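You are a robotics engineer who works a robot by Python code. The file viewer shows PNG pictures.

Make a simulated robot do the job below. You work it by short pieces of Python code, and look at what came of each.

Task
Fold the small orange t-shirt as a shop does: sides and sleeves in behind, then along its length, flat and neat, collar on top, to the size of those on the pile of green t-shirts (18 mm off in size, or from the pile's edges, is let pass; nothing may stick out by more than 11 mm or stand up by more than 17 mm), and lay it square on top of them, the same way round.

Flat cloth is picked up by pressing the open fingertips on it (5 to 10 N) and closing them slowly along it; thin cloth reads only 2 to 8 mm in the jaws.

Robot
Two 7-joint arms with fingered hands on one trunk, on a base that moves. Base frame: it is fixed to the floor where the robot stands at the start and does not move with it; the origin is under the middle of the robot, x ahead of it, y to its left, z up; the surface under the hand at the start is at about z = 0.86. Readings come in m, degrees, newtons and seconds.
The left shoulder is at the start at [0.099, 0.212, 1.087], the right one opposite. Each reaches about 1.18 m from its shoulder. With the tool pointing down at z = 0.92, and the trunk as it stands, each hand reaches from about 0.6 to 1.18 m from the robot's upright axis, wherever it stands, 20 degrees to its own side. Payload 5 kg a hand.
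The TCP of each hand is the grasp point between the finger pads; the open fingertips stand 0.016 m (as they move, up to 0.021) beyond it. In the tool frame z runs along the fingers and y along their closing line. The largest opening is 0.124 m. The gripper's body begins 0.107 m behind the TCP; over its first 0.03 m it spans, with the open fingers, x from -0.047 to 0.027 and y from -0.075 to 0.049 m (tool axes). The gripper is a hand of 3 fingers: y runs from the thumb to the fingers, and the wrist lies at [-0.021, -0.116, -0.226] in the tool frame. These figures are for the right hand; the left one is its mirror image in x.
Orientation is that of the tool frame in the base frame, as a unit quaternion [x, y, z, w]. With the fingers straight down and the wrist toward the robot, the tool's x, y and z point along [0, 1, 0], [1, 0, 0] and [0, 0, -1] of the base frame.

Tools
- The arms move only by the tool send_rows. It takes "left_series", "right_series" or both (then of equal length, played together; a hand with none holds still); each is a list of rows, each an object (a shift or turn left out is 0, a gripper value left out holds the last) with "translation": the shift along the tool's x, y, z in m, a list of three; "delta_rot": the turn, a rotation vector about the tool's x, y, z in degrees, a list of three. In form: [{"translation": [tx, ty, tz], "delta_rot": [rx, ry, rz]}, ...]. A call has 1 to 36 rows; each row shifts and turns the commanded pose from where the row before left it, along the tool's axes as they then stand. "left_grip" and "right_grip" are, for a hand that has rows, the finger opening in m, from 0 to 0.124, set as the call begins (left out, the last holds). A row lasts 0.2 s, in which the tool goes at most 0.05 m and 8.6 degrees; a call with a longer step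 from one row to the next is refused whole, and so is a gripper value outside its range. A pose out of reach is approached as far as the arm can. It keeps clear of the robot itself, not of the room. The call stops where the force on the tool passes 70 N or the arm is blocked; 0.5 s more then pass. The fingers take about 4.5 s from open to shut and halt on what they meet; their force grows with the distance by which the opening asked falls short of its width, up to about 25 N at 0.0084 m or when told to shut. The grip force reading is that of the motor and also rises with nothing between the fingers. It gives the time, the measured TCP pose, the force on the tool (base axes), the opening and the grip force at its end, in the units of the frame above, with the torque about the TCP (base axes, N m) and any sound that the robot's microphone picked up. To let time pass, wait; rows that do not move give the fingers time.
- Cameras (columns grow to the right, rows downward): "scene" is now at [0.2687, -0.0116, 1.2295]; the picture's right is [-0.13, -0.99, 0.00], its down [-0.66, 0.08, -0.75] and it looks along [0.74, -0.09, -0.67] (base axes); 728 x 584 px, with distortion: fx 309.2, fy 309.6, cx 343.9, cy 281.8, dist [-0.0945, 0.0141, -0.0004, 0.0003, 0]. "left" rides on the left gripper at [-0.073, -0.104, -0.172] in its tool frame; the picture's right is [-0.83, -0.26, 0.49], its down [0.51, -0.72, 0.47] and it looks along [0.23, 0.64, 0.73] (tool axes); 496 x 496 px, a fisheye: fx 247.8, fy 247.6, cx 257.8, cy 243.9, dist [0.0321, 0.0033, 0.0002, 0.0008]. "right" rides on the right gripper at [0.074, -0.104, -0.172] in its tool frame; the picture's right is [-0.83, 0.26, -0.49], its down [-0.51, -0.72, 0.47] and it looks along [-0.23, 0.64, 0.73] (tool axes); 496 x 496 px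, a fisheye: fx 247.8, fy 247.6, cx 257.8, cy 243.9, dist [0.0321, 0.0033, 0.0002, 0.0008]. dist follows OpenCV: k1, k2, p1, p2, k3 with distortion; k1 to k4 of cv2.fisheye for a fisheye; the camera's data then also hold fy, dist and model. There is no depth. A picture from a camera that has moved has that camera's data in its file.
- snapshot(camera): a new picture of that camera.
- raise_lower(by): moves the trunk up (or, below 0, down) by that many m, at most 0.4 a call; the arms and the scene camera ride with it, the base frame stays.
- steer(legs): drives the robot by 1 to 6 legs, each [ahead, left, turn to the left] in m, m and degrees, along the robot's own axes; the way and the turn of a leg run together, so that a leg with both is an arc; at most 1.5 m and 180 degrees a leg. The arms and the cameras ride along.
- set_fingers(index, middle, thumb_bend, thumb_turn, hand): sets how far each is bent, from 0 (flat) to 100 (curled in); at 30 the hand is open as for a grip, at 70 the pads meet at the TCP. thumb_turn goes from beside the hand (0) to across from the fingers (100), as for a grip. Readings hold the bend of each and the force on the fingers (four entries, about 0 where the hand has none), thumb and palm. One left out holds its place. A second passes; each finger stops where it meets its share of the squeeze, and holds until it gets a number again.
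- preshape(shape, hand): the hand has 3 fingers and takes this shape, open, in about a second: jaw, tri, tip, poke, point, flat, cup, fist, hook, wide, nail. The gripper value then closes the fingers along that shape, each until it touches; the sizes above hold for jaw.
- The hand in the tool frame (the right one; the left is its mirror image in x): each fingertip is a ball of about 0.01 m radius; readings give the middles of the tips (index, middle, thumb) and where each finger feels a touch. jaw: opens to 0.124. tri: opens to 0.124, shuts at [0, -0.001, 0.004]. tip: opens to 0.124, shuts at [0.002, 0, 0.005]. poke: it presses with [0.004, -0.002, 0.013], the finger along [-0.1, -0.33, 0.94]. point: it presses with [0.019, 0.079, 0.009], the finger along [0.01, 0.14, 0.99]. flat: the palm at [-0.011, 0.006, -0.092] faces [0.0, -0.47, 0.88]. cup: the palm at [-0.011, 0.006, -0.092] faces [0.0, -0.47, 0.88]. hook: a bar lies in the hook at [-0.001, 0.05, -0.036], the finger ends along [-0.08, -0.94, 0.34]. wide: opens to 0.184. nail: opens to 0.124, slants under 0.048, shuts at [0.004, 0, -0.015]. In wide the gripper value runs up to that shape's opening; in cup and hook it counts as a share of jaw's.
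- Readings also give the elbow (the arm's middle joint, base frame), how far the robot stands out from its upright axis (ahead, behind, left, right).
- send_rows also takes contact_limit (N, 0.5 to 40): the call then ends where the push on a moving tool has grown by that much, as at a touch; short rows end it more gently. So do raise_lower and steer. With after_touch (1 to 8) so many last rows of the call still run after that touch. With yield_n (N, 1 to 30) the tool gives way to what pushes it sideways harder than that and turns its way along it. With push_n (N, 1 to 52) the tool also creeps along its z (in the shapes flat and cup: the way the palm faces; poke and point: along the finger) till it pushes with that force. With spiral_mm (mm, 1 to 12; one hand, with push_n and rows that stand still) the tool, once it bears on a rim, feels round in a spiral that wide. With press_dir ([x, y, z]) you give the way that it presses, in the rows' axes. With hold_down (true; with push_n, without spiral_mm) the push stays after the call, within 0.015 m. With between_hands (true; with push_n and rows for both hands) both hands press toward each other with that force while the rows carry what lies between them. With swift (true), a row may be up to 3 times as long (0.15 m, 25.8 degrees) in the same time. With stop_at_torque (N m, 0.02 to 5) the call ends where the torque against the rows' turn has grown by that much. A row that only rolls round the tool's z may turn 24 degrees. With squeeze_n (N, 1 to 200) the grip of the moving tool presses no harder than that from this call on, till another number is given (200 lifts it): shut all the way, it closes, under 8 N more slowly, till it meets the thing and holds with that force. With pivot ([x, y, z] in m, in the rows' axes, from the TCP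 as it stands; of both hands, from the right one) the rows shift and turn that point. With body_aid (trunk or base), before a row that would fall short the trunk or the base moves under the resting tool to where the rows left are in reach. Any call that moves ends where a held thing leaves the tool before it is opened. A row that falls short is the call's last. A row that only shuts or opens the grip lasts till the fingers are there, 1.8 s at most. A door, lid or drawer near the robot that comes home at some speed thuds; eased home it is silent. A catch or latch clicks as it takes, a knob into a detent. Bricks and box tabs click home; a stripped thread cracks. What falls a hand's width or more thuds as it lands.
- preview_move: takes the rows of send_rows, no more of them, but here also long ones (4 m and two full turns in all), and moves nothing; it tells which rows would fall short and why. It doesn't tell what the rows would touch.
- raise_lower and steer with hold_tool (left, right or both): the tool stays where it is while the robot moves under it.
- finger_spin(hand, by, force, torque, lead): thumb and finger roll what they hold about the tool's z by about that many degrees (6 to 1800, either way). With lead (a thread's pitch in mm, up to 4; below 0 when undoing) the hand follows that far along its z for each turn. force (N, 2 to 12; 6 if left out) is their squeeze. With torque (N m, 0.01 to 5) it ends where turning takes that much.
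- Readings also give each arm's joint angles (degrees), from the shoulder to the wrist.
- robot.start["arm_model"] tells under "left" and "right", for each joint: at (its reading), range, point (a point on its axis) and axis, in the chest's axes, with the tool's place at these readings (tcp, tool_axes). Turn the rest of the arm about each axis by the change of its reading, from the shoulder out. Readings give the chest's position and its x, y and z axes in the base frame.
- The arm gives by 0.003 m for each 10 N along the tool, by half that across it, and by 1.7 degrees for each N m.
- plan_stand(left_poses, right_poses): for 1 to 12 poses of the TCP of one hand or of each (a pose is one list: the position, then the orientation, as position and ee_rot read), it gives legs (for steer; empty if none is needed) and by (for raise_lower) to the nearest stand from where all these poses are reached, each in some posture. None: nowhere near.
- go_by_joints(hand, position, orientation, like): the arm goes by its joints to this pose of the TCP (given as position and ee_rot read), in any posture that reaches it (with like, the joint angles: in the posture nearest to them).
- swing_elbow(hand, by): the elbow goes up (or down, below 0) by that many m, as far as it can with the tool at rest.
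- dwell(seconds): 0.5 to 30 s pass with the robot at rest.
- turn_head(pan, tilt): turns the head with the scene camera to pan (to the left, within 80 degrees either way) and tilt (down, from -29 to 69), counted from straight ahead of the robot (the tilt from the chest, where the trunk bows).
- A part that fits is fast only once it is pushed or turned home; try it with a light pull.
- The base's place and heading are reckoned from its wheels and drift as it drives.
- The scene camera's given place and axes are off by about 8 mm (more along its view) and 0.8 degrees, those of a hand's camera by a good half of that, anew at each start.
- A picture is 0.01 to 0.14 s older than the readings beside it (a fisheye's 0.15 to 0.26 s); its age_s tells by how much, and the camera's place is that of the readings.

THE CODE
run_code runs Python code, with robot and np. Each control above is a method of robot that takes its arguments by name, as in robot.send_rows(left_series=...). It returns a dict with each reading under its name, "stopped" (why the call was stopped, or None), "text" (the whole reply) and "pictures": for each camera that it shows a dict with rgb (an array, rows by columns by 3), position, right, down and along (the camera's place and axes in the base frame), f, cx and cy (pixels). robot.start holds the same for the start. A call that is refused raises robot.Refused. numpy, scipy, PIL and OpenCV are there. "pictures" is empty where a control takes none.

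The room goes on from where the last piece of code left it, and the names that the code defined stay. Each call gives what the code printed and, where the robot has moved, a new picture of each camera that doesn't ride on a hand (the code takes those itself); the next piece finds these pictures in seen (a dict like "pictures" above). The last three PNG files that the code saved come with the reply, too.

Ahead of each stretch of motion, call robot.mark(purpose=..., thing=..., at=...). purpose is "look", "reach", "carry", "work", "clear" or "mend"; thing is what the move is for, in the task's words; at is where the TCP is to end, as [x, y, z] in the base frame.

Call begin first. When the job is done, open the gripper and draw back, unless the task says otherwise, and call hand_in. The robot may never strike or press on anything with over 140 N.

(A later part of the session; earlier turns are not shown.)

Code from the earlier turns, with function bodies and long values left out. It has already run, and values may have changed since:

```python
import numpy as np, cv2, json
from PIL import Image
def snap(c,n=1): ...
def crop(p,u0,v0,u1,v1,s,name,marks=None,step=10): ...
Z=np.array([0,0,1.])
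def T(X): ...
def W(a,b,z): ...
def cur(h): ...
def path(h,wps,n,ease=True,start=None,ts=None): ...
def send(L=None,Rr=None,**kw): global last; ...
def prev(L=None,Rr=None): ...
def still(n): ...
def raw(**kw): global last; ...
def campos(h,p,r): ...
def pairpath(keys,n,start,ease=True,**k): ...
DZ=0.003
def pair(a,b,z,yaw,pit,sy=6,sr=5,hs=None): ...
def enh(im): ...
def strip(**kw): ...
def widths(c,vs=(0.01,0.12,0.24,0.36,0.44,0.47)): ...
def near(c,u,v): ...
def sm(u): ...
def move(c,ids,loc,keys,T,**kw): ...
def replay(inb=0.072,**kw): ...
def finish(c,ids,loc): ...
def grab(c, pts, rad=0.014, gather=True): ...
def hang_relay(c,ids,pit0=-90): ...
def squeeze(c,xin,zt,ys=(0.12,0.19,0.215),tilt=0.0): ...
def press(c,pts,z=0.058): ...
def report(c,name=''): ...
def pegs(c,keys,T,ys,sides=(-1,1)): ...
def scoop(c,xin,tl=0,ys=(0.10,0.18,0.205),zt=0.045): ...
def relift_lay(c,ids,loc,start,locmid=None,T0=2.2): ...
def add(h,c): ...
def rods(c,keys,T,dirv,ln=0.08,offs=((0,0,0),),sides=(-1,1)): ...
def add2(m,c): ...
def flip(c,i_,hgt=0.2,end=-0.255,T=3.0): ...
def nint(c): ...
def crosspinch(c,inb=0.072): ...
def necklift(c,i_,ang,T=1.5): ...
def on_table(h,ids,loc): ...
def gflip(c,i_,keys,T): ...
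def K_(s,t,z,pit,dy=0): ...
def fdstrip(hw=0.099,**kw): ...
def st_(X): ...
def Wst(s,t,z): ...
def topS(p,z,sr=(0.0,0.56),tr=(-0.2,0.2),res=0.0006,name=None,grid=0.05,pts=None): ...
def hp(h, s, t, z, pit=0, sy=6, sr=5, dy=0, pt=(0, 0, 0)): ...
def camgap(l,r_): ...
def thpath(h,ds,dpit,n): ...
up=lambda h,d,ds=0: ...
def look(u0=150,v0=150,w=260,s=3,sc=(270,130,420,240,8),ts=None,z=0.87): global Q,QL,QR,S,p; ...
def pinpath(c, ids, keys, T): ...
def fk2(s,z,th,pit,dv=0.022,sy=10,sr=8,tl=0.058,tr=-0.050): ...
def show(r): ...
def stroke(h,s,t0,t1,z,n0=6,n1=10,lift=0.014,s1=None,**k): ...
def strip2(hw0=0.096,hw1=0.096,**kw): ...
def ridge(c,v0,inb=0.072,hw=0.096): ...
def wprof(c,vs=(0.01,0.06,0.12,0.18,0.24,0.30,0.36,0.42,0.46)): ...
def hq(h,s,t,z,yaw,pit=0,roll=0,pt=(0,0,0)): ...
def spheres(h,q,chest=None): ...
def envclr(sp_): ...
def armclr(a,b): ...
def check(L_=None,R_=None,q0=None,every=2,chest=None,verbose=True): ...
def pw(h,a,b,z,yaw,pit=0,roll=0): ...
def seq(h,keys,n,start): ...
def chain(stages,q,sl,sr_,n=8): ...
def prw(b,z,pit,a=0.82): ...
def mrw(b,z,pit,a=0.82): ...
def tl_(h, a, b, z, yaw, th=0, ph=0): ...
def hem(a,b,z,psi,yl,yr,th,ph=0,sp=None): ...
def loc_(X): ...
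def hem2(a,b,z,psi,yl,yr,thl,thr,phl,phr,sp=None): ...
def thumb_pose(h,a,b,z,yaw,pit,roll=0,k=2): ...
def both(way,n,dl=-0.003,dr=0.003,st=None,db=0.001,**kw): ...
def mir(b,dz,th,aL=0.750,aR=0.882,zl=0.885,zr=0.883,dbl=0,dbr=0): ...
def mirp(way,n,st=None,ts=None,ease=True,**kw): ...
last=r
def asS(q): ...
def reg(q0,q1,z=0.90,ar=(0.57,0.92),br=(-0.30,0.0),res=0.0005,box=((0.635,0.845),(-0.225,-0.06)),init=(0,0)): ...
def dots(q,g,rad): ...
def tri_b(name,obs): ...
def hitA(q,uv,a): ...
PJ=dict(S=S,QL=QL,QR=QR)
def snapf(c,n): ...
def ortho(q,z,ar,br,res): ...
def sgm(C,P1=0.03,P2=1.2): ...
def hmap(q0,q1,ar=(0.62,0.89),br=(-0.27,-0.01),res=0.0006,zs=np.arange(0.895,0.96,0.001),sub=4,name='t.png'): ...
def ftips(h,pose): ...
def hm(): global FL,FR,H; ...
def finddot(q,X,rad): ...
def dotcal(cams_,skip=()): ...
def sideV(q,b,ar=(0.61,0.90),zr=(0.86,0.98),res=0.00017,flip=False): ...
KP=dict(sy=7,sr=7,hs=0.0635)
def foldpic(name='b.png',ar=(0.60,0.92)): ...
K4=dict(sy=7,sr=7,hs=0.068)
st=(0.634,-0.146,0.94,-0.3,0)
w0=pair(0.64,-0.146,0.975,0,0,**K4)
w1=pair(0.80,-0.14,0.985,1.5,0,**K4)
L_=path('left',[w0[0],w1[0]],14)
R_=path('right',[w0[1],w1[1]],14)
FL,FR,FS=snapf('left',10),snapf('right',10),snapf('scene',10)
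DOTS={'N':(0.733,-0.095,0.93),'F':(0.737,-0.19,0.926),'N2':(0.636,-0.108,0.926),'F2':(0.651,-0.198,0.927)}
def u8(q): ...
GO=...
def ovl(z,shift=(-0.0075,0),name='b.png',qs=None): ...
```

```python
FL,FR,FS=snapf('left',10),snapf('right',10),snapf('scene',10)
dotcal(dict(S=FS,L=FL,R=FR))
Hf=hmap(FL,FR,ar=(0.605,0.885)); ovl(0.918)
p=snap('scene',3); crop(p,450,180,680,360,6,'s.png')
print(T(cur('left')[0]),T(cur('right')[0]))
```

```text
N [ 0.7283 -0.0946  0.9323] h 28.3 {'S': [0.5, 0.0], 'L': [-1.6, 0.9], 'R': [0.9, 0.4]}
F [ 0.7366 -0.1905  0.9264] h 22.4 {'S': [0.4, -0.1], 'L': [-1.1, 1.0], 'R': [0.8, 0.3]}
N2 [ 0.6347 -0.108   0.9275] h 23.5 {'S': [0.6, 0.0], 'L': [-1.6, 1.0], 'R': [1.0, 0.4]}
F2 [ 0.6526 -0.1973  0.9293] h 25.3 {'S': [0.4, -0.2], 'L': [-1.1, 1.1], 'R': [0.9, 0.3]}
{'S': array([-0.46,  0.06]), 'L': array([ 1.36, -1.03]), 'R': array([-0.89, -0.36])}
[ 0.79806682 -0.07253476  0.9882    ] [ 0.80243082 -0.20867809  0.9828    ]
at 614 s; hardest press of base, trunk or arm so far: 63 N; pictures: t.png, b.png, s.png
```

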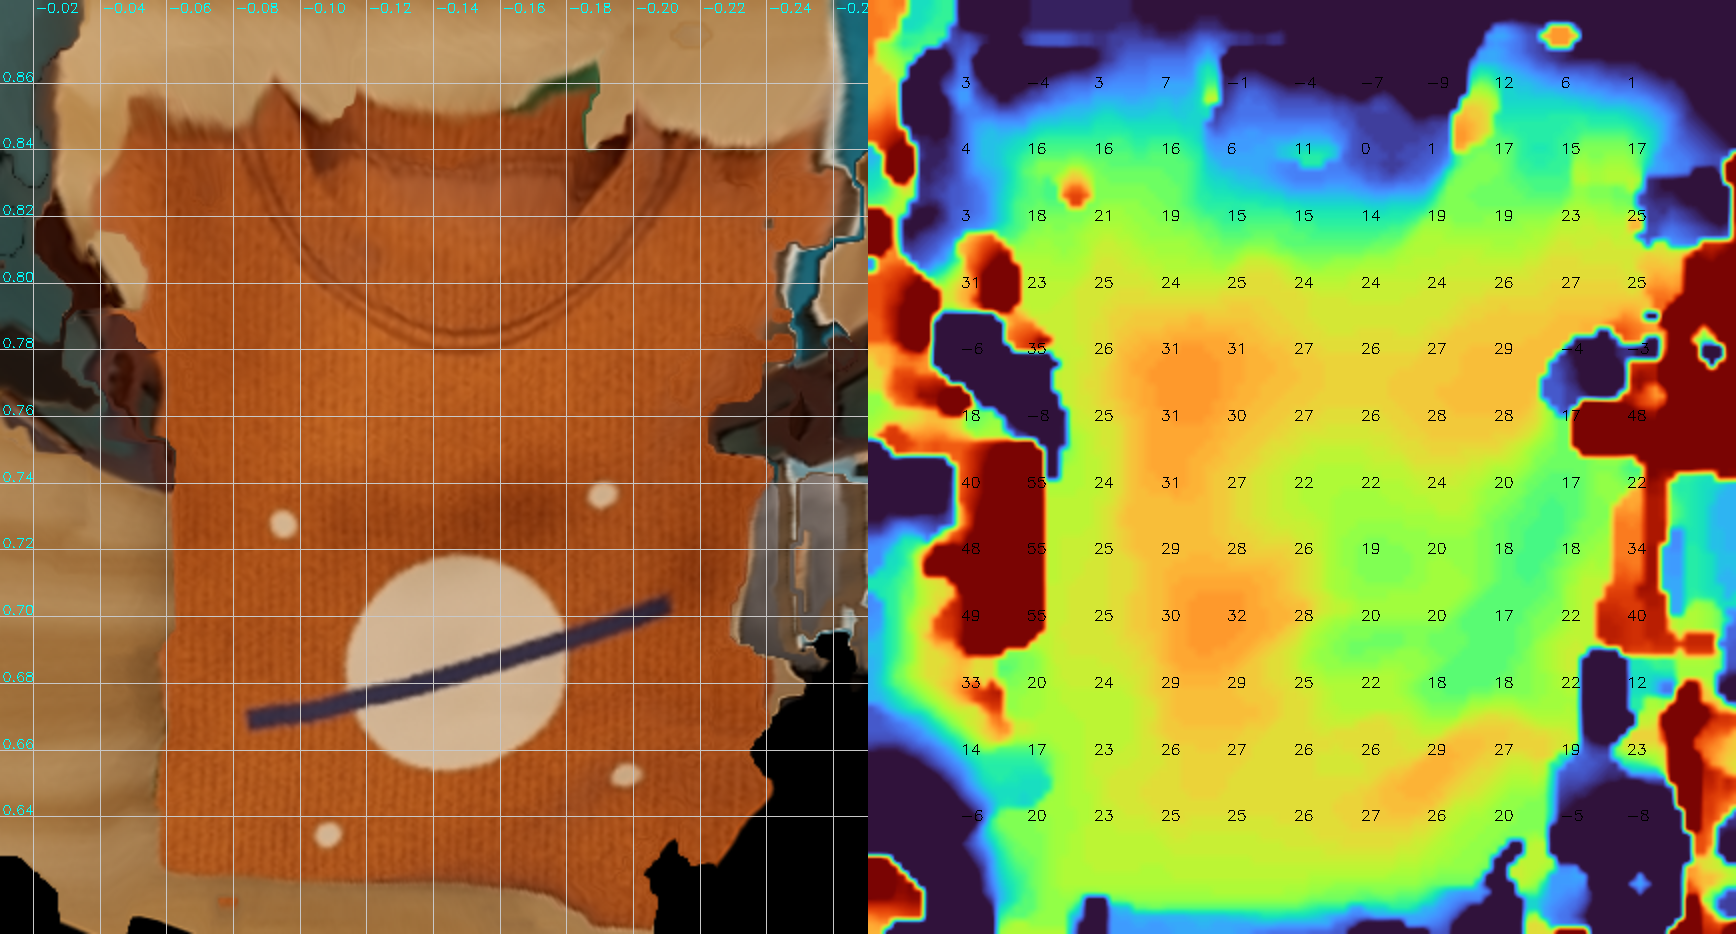

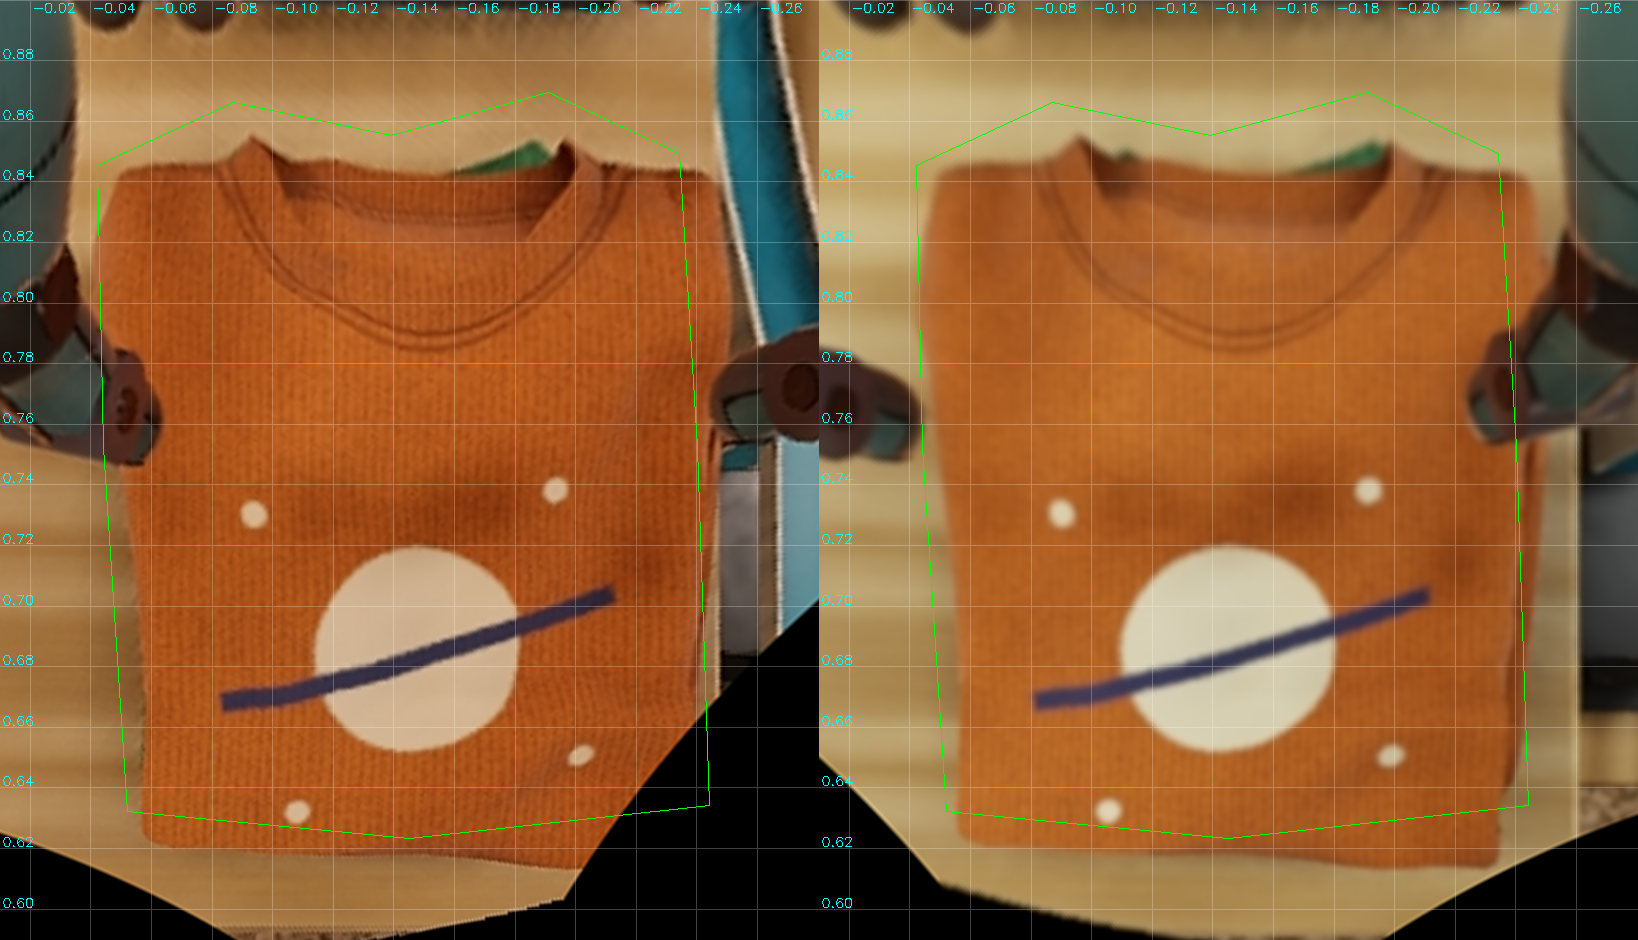

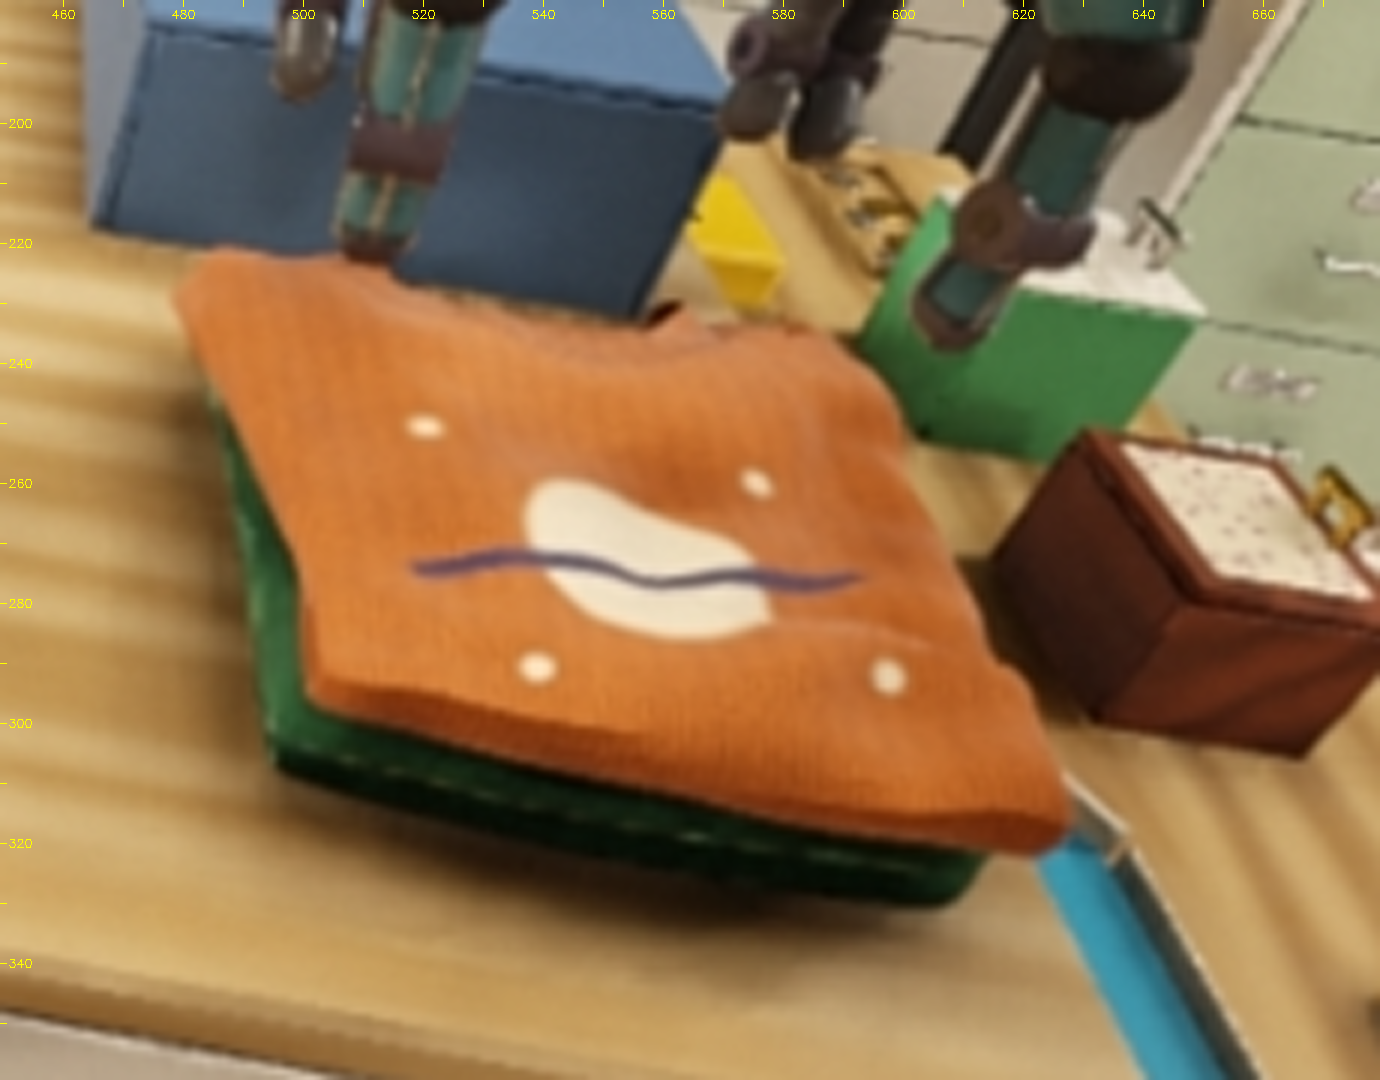

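```python
KS=dict(sy=14,sr=2,hs=0.072)
for key in [(0.755,-0.1445,0.939,-1,-7),(0.770,-0.1385,0.939,1.6,-7)]:
    PL,PR=pair(*key,**KS)
    print(key)
    for h,P in (('left',PL),('right',PR)):
        print(h,T(P[0]).round(4),[T(x).round(4).tolist() for x in ftips(h,P)])
    print(camgap(PL,PR))
print(last['left_force'] if 'left_force' in last else [k for k in last])
```

```text
(0.755, -0.1445, 0.939, -1, -7)
left [ 0.7563 -0.0725  0.942 ] [[0.7797, 0.2161, 0.9306], [0.7755, 0.2392, 0.9301], [0.6734, 0.2122, 0.9442]]
right [ 0.7537 -0.2165  0.936 ] [[0.817, 0.1218, 0.9263], [0.8312, 0.1013, 0.9233], [0.7352, 0.0535, 0.938]]
0.06369959692678426
(0.77, -0.1385, 0.939, 1.6, -7)
left [ 0.768  -0.0665  0.942 ] [[0.7884, 0.2284, 0.9306], [0.7831, 0.2514, 0.9301], [0.6823, 0.2197, 0.9442]]
right [ 0.772  -0.2105  0.936 ] [[0.8299, 0.1359, 0.9263], [0.845, 0.1161, 0.9233], [0.7513, 0.064, 0.938]]
0.06369959692678424
['stopped', 'text', 'time', 'left_position', 'left_ee_rot', 'left_contact_force', 'left_wrist_torque', 'left_finger_gap', 'left_grip_force', 'left_shape', 'left_bend', 'left_finger forces', 'left_fingertips', 'left_joint angles', 'left_elbow', 'right_position', 'right_ee_rot', 'right_contact_force', 'right_wrist_torque', 'right_finger_gap', 'right_grip_force', 'right_shape', 'right_bend', 'right_finger forces', 'right_fingertips', 'right_joint angles', 'right_elbow', "left joints allow a turn about the tool's z of", "right joints allow a turn about the tool's z of", 'trunk travel left (down, up)', 'robot x, y, heading', 'stands out', 'chest position', 'chest axes', 'head pan, tilt', 'hardest press of base, trunk or arm so far', 'stops so far', 'pictures']
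at 614 s; hardest press of base, trunk or arm so far: 63 N; pictures: none, as the robot has not moved
```

```python
KS=dict(sy=14,sr=2,hs=0.072)
for key in [(0.755,-0.1445,0.939,-1,-7),(0.770,-0.1385,0.939,1.6,-7)]:
    PL,PR=pair(*key,**KS)
    print(key)
    for h,P in (('left',PL),('right',PR)):
        print(h,T(P[0]).round(4),ftips(h,P).round(4).tolist())
    print(camgap(PL,PR))
print(last['left_contact_force'],last['right_contact_force'],DZ)
```

```text
(0.755, -0.1445, 0.939, -1, -7)
left [ 0.7563 -0.0725  0.942 ] [[0.8036, -0.0946, 0.9306], [0.8084, -0.0715, 0.9301], [0.7036, -0.058, 0.9442]]
right [ 0.7537 -0.2165  0.936 ] [[0.8025, -0.196, 0.9263], [0.8079, -0.2202, 0.9233], [0.7009, -0.2283, 0.938]]
0.06369959692678426
(0.77, -0.1385, 0.939, 1.6, -7)
left [ 0.768  -0.0665  0.942 ] [[0.8162, -0.0864, 0.9306], [0.82, -0.0632, 0.9301], [0.7147, -0.0544, 0.9442]]
right [ 0.772  -0.2105  0.936 ] [[0.8198, -0.1878, 0.9263], [0.8262, -0.2118, 0.9233], [0.7198, -0.2247, 0.938]]
0.06369959692678424
[0.4, 0.5, -0.2] [0.1, 0.4, 0.1] 0.003
at 614 s; hardest press of base, trunk or arm so far: 63 N; pictures: none, as the robot has not moved
```

```python
k0=(0.755,-0.1445,0.9405,-1,-7)
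PL,PR=pair(*k0,**KS); UL,UR=pair(0.757,-0.1445,0.958,-1,-7,**KS)
L_=path('left',[UL,PL],9); R_=path('right',[UR,PR],9)
check(L_,R_); print(min(camgap(l,r_) for l,r_ in zip(L_,R_)))
robot.mark(purpose='reach',thing='orange t-shirt',at=[float(x) for x in PR[0]])
r=send(L_+[PL]*3,R_+[PR]*3)
look(0,60,436,2,sc=(450,180,680,360,6))
```

```text
check {'arm': (0.016, 'cam-cam', 0), 'left': (0.094, 'thumb-pile', 8), 'right': (0.088, 'thumb-pile', 8)} ikerr 0.0 q [133.0, -1.0, -86.0, 87.0, 75.0, -73.0, 55.0] [119.0, 91.0, -71.0, 120.0, 79.0, -75.0, 41.0]
0.05926021680259781
t 616.6 stopped None
left T [ 0.756  -0.0723  0.9431] z [-0.13 -0.04 -0.99] y [ 0.96 -0.25 -0.11] F [ 0.2  0.5 -0.1] gap 0.0854 gf 0.1 ff [0.0, 0.0, 0.0, 0.0, 0.0, 0.0]
right T [ 0.753  -0.2159  0.9375] z [-0.13  0.04 -0.99] y [ 0.97  0.23 -0.12] F [0.2 0.7 0.3] gap 0.0867 gf 0.0 ff [0.1, 0.1, 0.0, 0.0, 0.0, 0.0]
  elbows [0.467 0.374 1.144] [ 0.379 -0.592  1.092] j [133.0, -1.0, -86.0, 87.0, 74.0, -72.0, 56.0] [118.0, 91.0, -70.0, 120.0, 80.0, -74.0, 41.0]
at 617 s; hardest press of base, trunk or arm so far: 63 N; pictures: scene, a.png, s.png
```

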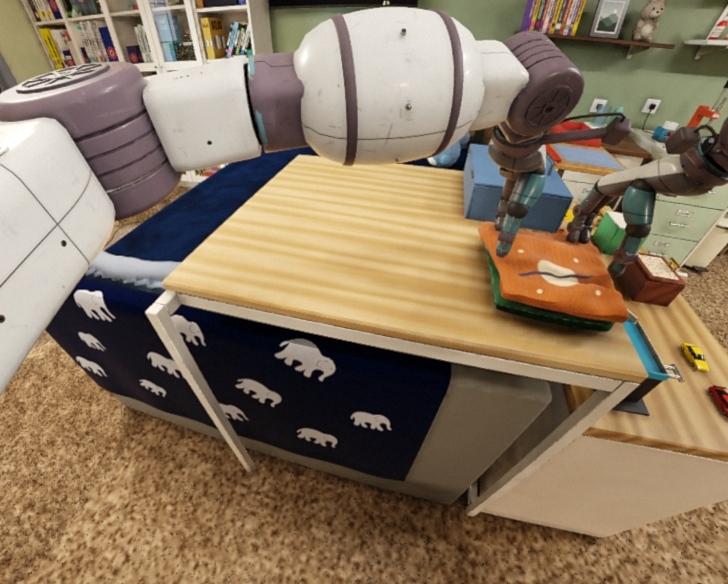

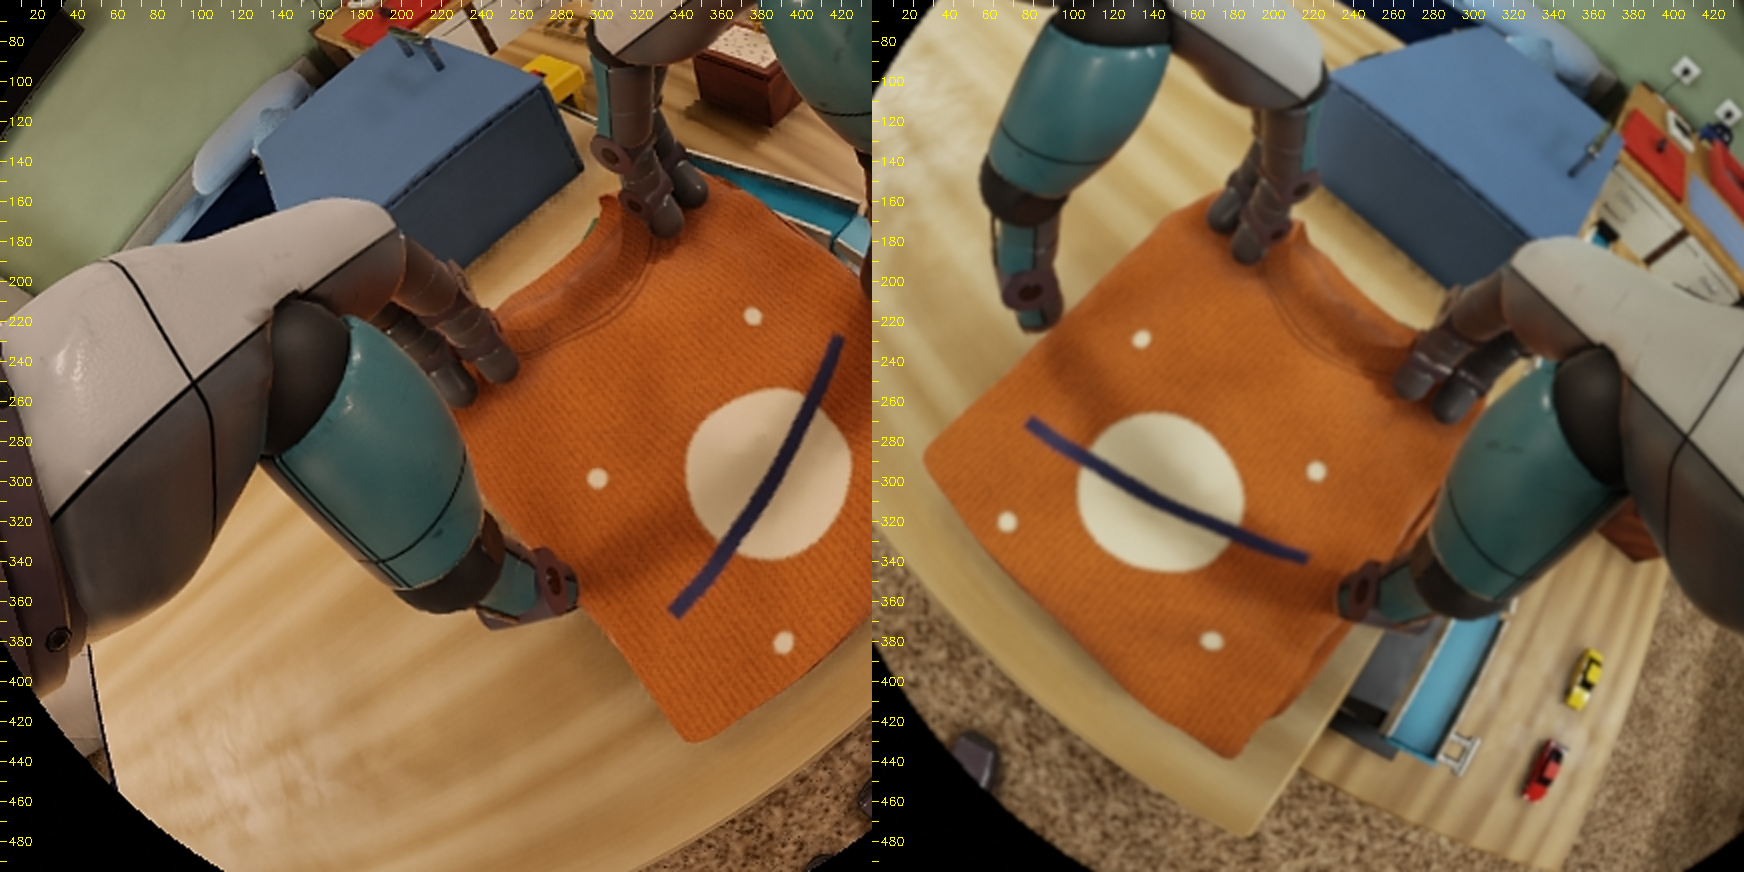

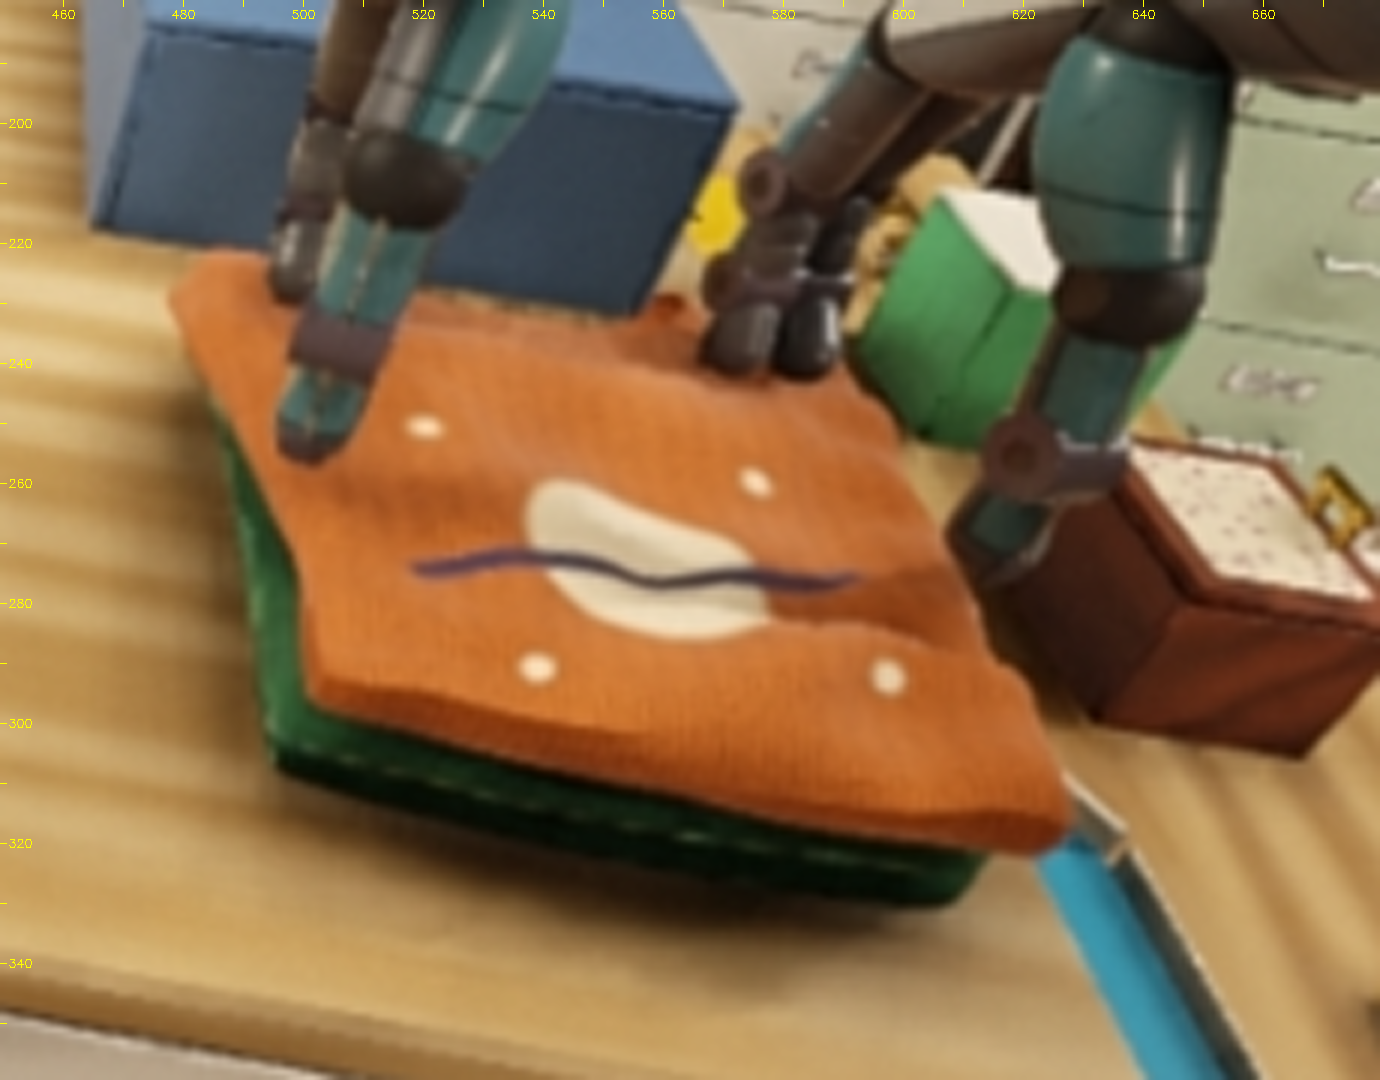

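```python
PL,PR=pair(0.755,-0.1445,0.9375,-1,-7,**KS)
PL=(PL[0]-Z*0.0005,PL[1])
robot.mark(purpose='work',thing='orange t-shirt',at=[float(x) for x in W(0.772,-0.2105,0.934)])
r=send(path('left',[PL],2)+[PL]*3,path('right',[PR],2)+[PR]*3)
```

```text
t 617.9 stopped None
left T [ 0.7569 -0.0729  0.9402] z [-0.12 -0.03 -0.99] y [ 0.96 -0.26 -0.11] F [0.3 0.4 0.1] gap 0.0854 gf 0.1 ff [0.0, 0.0, 0.0, 0.0, 0.1, 0.0]
right T [ 0.7542 -0.2166  0.935 ] z [-0.13  0.04 -0.99] y [ 0.97  0.23 -0.12] F [0.1 0.7 1. ] gap 0.087 gf 0.0 ff [0.0, 0.0, 0.0, 0.1, 0.0, 0.0]
  elbows [0.468 0.373 1.142] [ 0.379 -0.592  1.092] j [133.0, -1.0, -86.0, 87.0, 74.0, -72.0, 55.0] [117.0, 91.0, -70.0, 120.0, 80.0, -74.0, 41.0]
at 618 s; hardest press of base, trunk or arm so far: 63 N; pictures: scene
```

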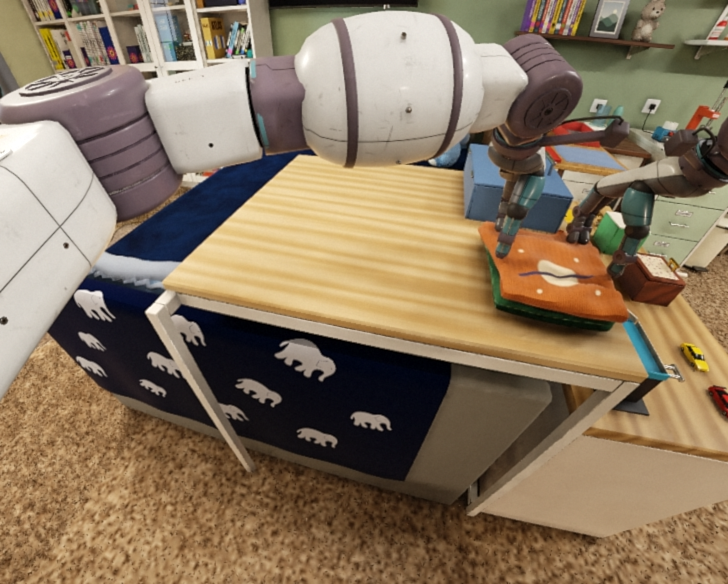

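```python
def adj(P,dl,dr): return (P[0][0]+Z*dl,P[0][1]),(P[1][0]+Z*dr,P[1][1])
P0=adj(pair(0.755,-0.1445,0.9375,-1,-7,**KS),-0.003,-0.0005)
P1=adj(pair(0.769,-0.1405,0.9375,1.2,-7,**KS),-0.0033,-0.001)
for h,a_,b_ in zip(('left','right'),P0,P1): print(h,(ftips(h,b_)-ftips(h,a_))[:2].round(4).tolist())
L_=path('left',[P0[0]],2)+path('left',[P1[0]],8,start=P0[0])+[P1[0]]*2
R_=path('right',[P0[1]],2)+path('right',[P1[1]],8,start=P0[1])+[P1[1]]*2
r=send(L_,R_)
look(0,60,436,2,sc=(450,180,680,360,6))
FL,FR,FS=snapf('left',6),snapf('right',6),snapf('scene',6)
for k in DOTS: DOTS[k]=tuple(np.array(DOTS[k])+[0.009,0.002,0])
dotcal(dict(S=FS,L=FL,R=FR)); ovl(0.918)
```

```text
left [[0.012, 0.0058, -0.0003], [0.0112, 0.006, -0.0003]]
right [[0.0159, 0.0059, -0.0005], [0.0169, 0.0061, -0.0005]]
t 620.5 stopped None
left T [ 0.7671 -0.0683  0.9369] z [-0.14 -0.03 -0.99] y [ 0.97 -0.22 -0.13] F [0.7 0.6 0.4] gap 0.087 gf 0.1 ff [0.0, 0.1, 0.0, 0.1, 0.0, 0.0]
right T [ 0.7695 -0.2122  0.9334] z [-0.14  0.03 -0.99] y [ 0.96  0.26 -0.13] F [-0.   0.3  0.3] gap 0.0874 gf 0.0 ff [0.1, 0.0, 0.0, 0.0, 0.0, 0.1]
  elbows [0.47  0.368 1.14 ] [ 0.394 -0.584  1.089] j [133.0, -2.0, -87.0, 85.0, 74.0, -73.0, 56.0] [117.0, 89.0, -69.0, 117.0, 80.0, -74.0, 38.0]
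N [ 0.7357 -0.0926  0.932 ] h 28.0 {'S': [0.4, -0.0], 'L': [-2.0, 0.4], 'R': [0.1, 1.4]}
F [ 0.7459 -0.1887  0.9291] h 25.1 {'S': [0.3, -0.2], 'L': [-1.5, 0.5], 'R': [0.1, 1.3]}
N2 [ 0.6379 -0.1086  0.9278] h 23.8 {'S': [0.4, -0.1], 'L': [-2.1, 0.6], 'R': [0.3, 1.5]}
F2 [ 0.6544 -0.1965  0.9268] h 22.8 {'S': [0.2, -0.2], 'L': [-1.4, 0.5], 'R': [0.2, 1.2]}
{'S': array([-0.33,  0.12]), 'L': array([ 1.74, -0.5 ]), 'R': array([-0.2 , -1.34])}
at 621 s; hardest press of base, trunk or arm so far: 63 N; pictures: scene, a.png, s.png, b.png
```

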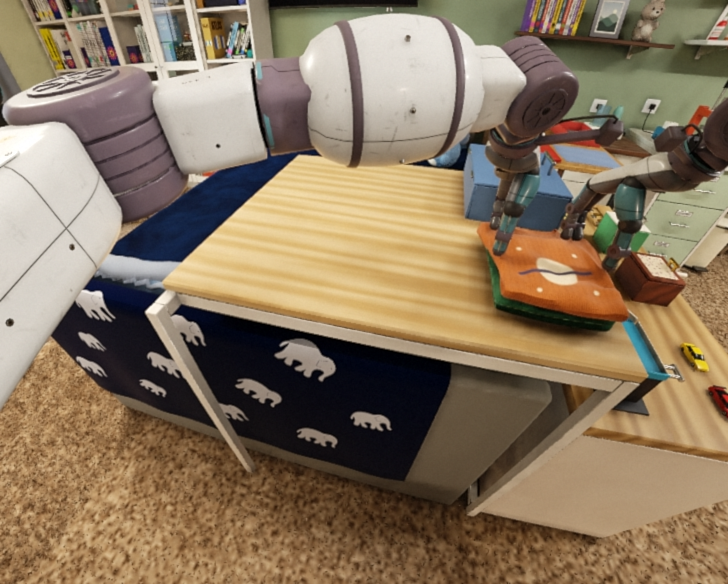

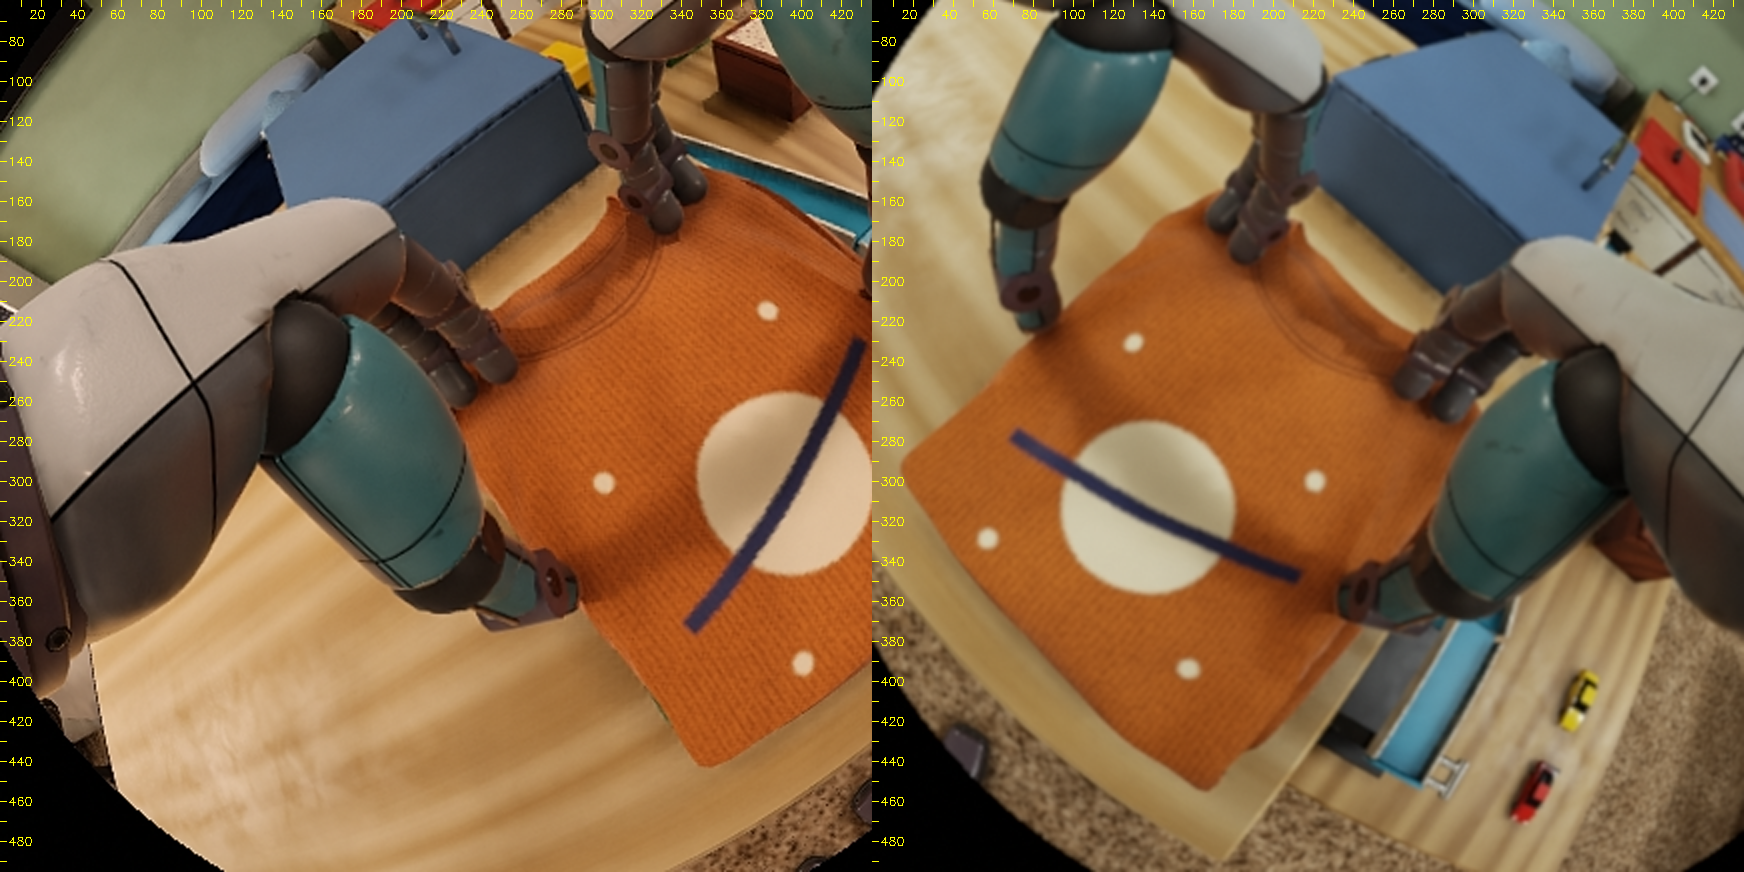

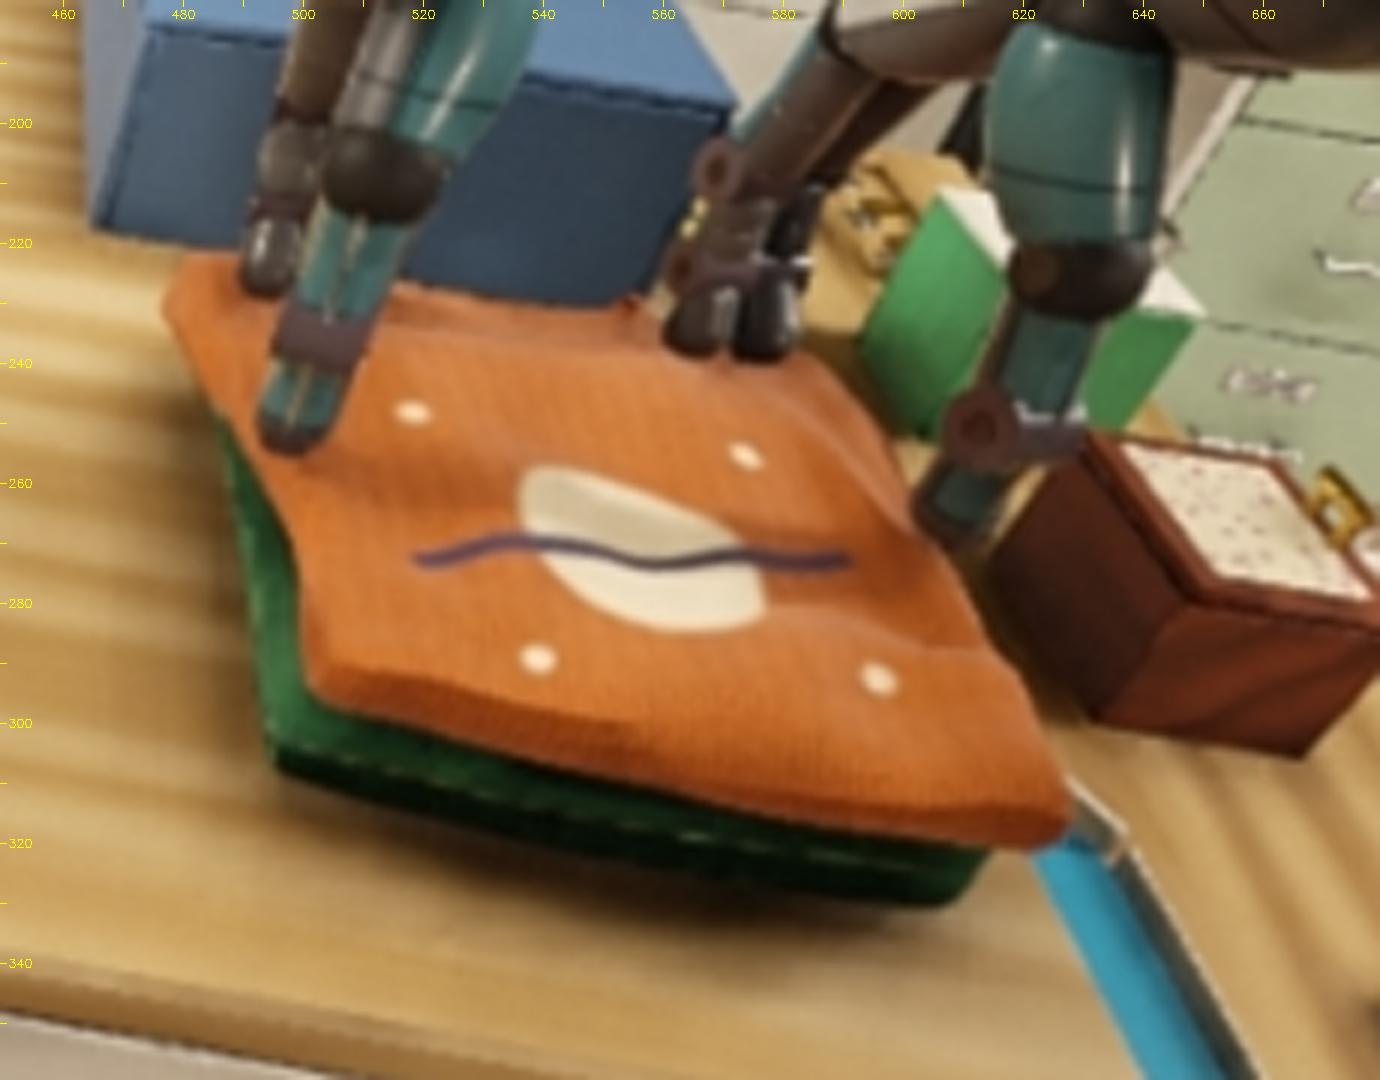

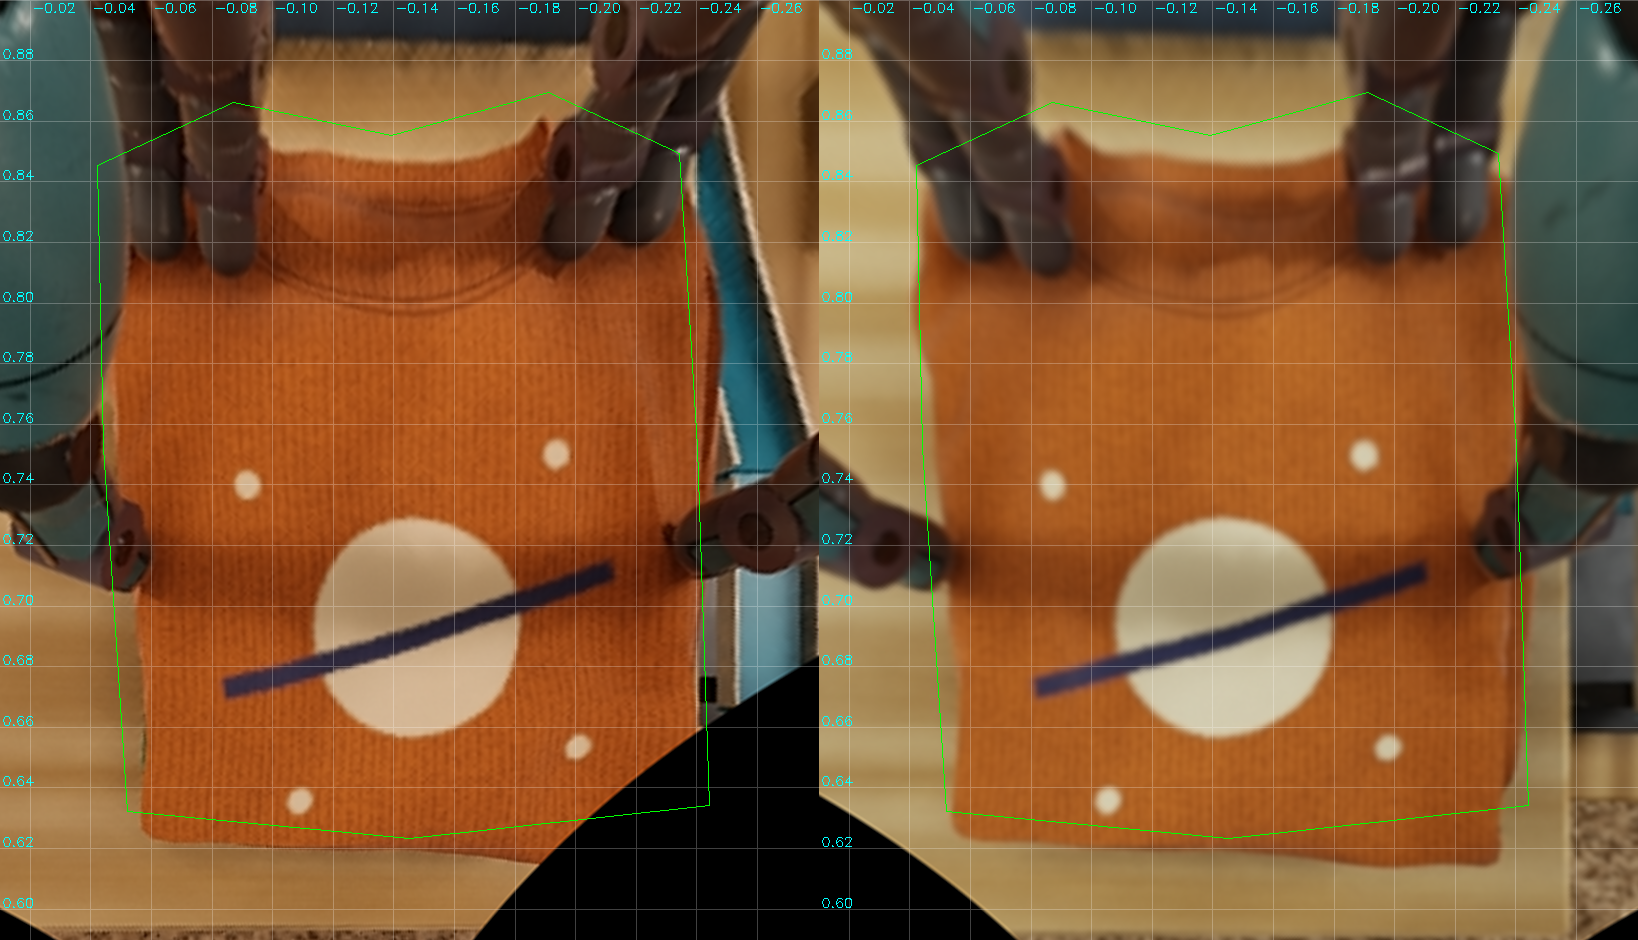

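```python
KO=dict(sy=7,sr=3,hs=0.160)
EL,ER=pair(0.815,-0.1445,0.985,0,0,**KO)
print(T(campos('left',*EL)).round(3),T(campos('right',*ER)).round(3))
UL=(P1[0][0]+Z*0.022,P1[0][1]); UR=(P1[1][0]+Z*0.022,P1[1][1])
L_=path('left',[UL,EL],12,ts=[0.33,1]); R_=path('right',[UR,ER],12,ts=[0.33,1])
check(L_,R_); print(min(camgap(l,r_) for l,r_ in zip(L_,R_)))
for l,r_ in zip(L_,R_): print(T(l[0]).round(3),T(r_[0]).round(3))
print(prev(L_,R_))
```

```text
[ 0.704 -0.035  1.164] [ 0.704 -0.253  1.158]
check {'arm': (0.017, 'cam-cam', 0), 'left': (0.092, 'thumb-pile', 0), 'right': (0.088, 'thumb-pile', 0)} ikerr 0.0 q [135.0, 5.0, -86.0, 86.0, 70.0, -71.0, 56.0] [119.0, 94.0, -68.0, 111.0, 78.0, -71.0, 35.0]
0.06204190793246572
[ 0.767 -0.068  0.941] [ 0.77  -0.212  0.937]
[ 0.767 -0.068  0.946] [ 0.77  -0.212  0.942]
[ 0.767 -0.069  0.952] [ 0.77  -0.212  0.948]
[ 0.767 -0.069  0.957] [ 0.77  -0.212  0.954]
[ 0.768 -0.067  0.963] [ 0.771 -0.214  0.959]
[ 0.772 -0.062  0.968] [ 0.775 -0.22   0.964]
[ 0.777 -0.052  0.973] [ 0.78  -0.231  0.969]
[ 0.785 -0.039  0.978] [ 0.787 -0.245  0.973]
[ 0.793 -0.024  0.981] [ 0.795 -0.262  0.976]
[ 0.801 -0.009  0.984] [ 0.802 -0.278  0.979]
[0.809 0.005 0.987] [ 0.809 -0.293  0.981]
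[0.815 0.015 0.988] [ 0.815 -0.305  0.982]
every row is in reach
left fingertips at the last pose, as now bent (base frame): [[0.803, -0.327, 0.984], [0.814, -0.307, 0.982], [0.713, -0.268, 0.984]]
right fingertips at the last pose, as now bent (base frame): [[0.693, -0.596, 0.977], [0.686, -0.62, 0.976], [0.587, -0.576, 0.977]]
{'stopped': None, 'text': 'every row is in reach\nleft fingertips at the last pose, as now bent (base frame): [[0.803, -0.327, 0.984], [0.814, -0.307, 0.982], [0.713, -0.268, 0.984]]\nright fingertips at the last pose, as now bent (base frame): [[0.693, -0.596, 0.977], [0.686, -0.62, 0.976], [0.587, -0.576, 0.977]]', 'every row is in reach': '', 'left fingertips at the last pose, as now bent (base frame)': [[0.803, -0.327, 0.984], [0.814, -0.307, 0.982], [0.713, -0.268, 0.984]], 'right fingertips at the last pose, as now bent (base frame)': [[0.693, -0.596, 0.977], [0.686, -0.62, 0.976], [0.587, -0.576, 0.977]], 'pictures': {}}
at 621 s; hardest press of base, trunk or arm so far: 63 N; pictures: scene
```

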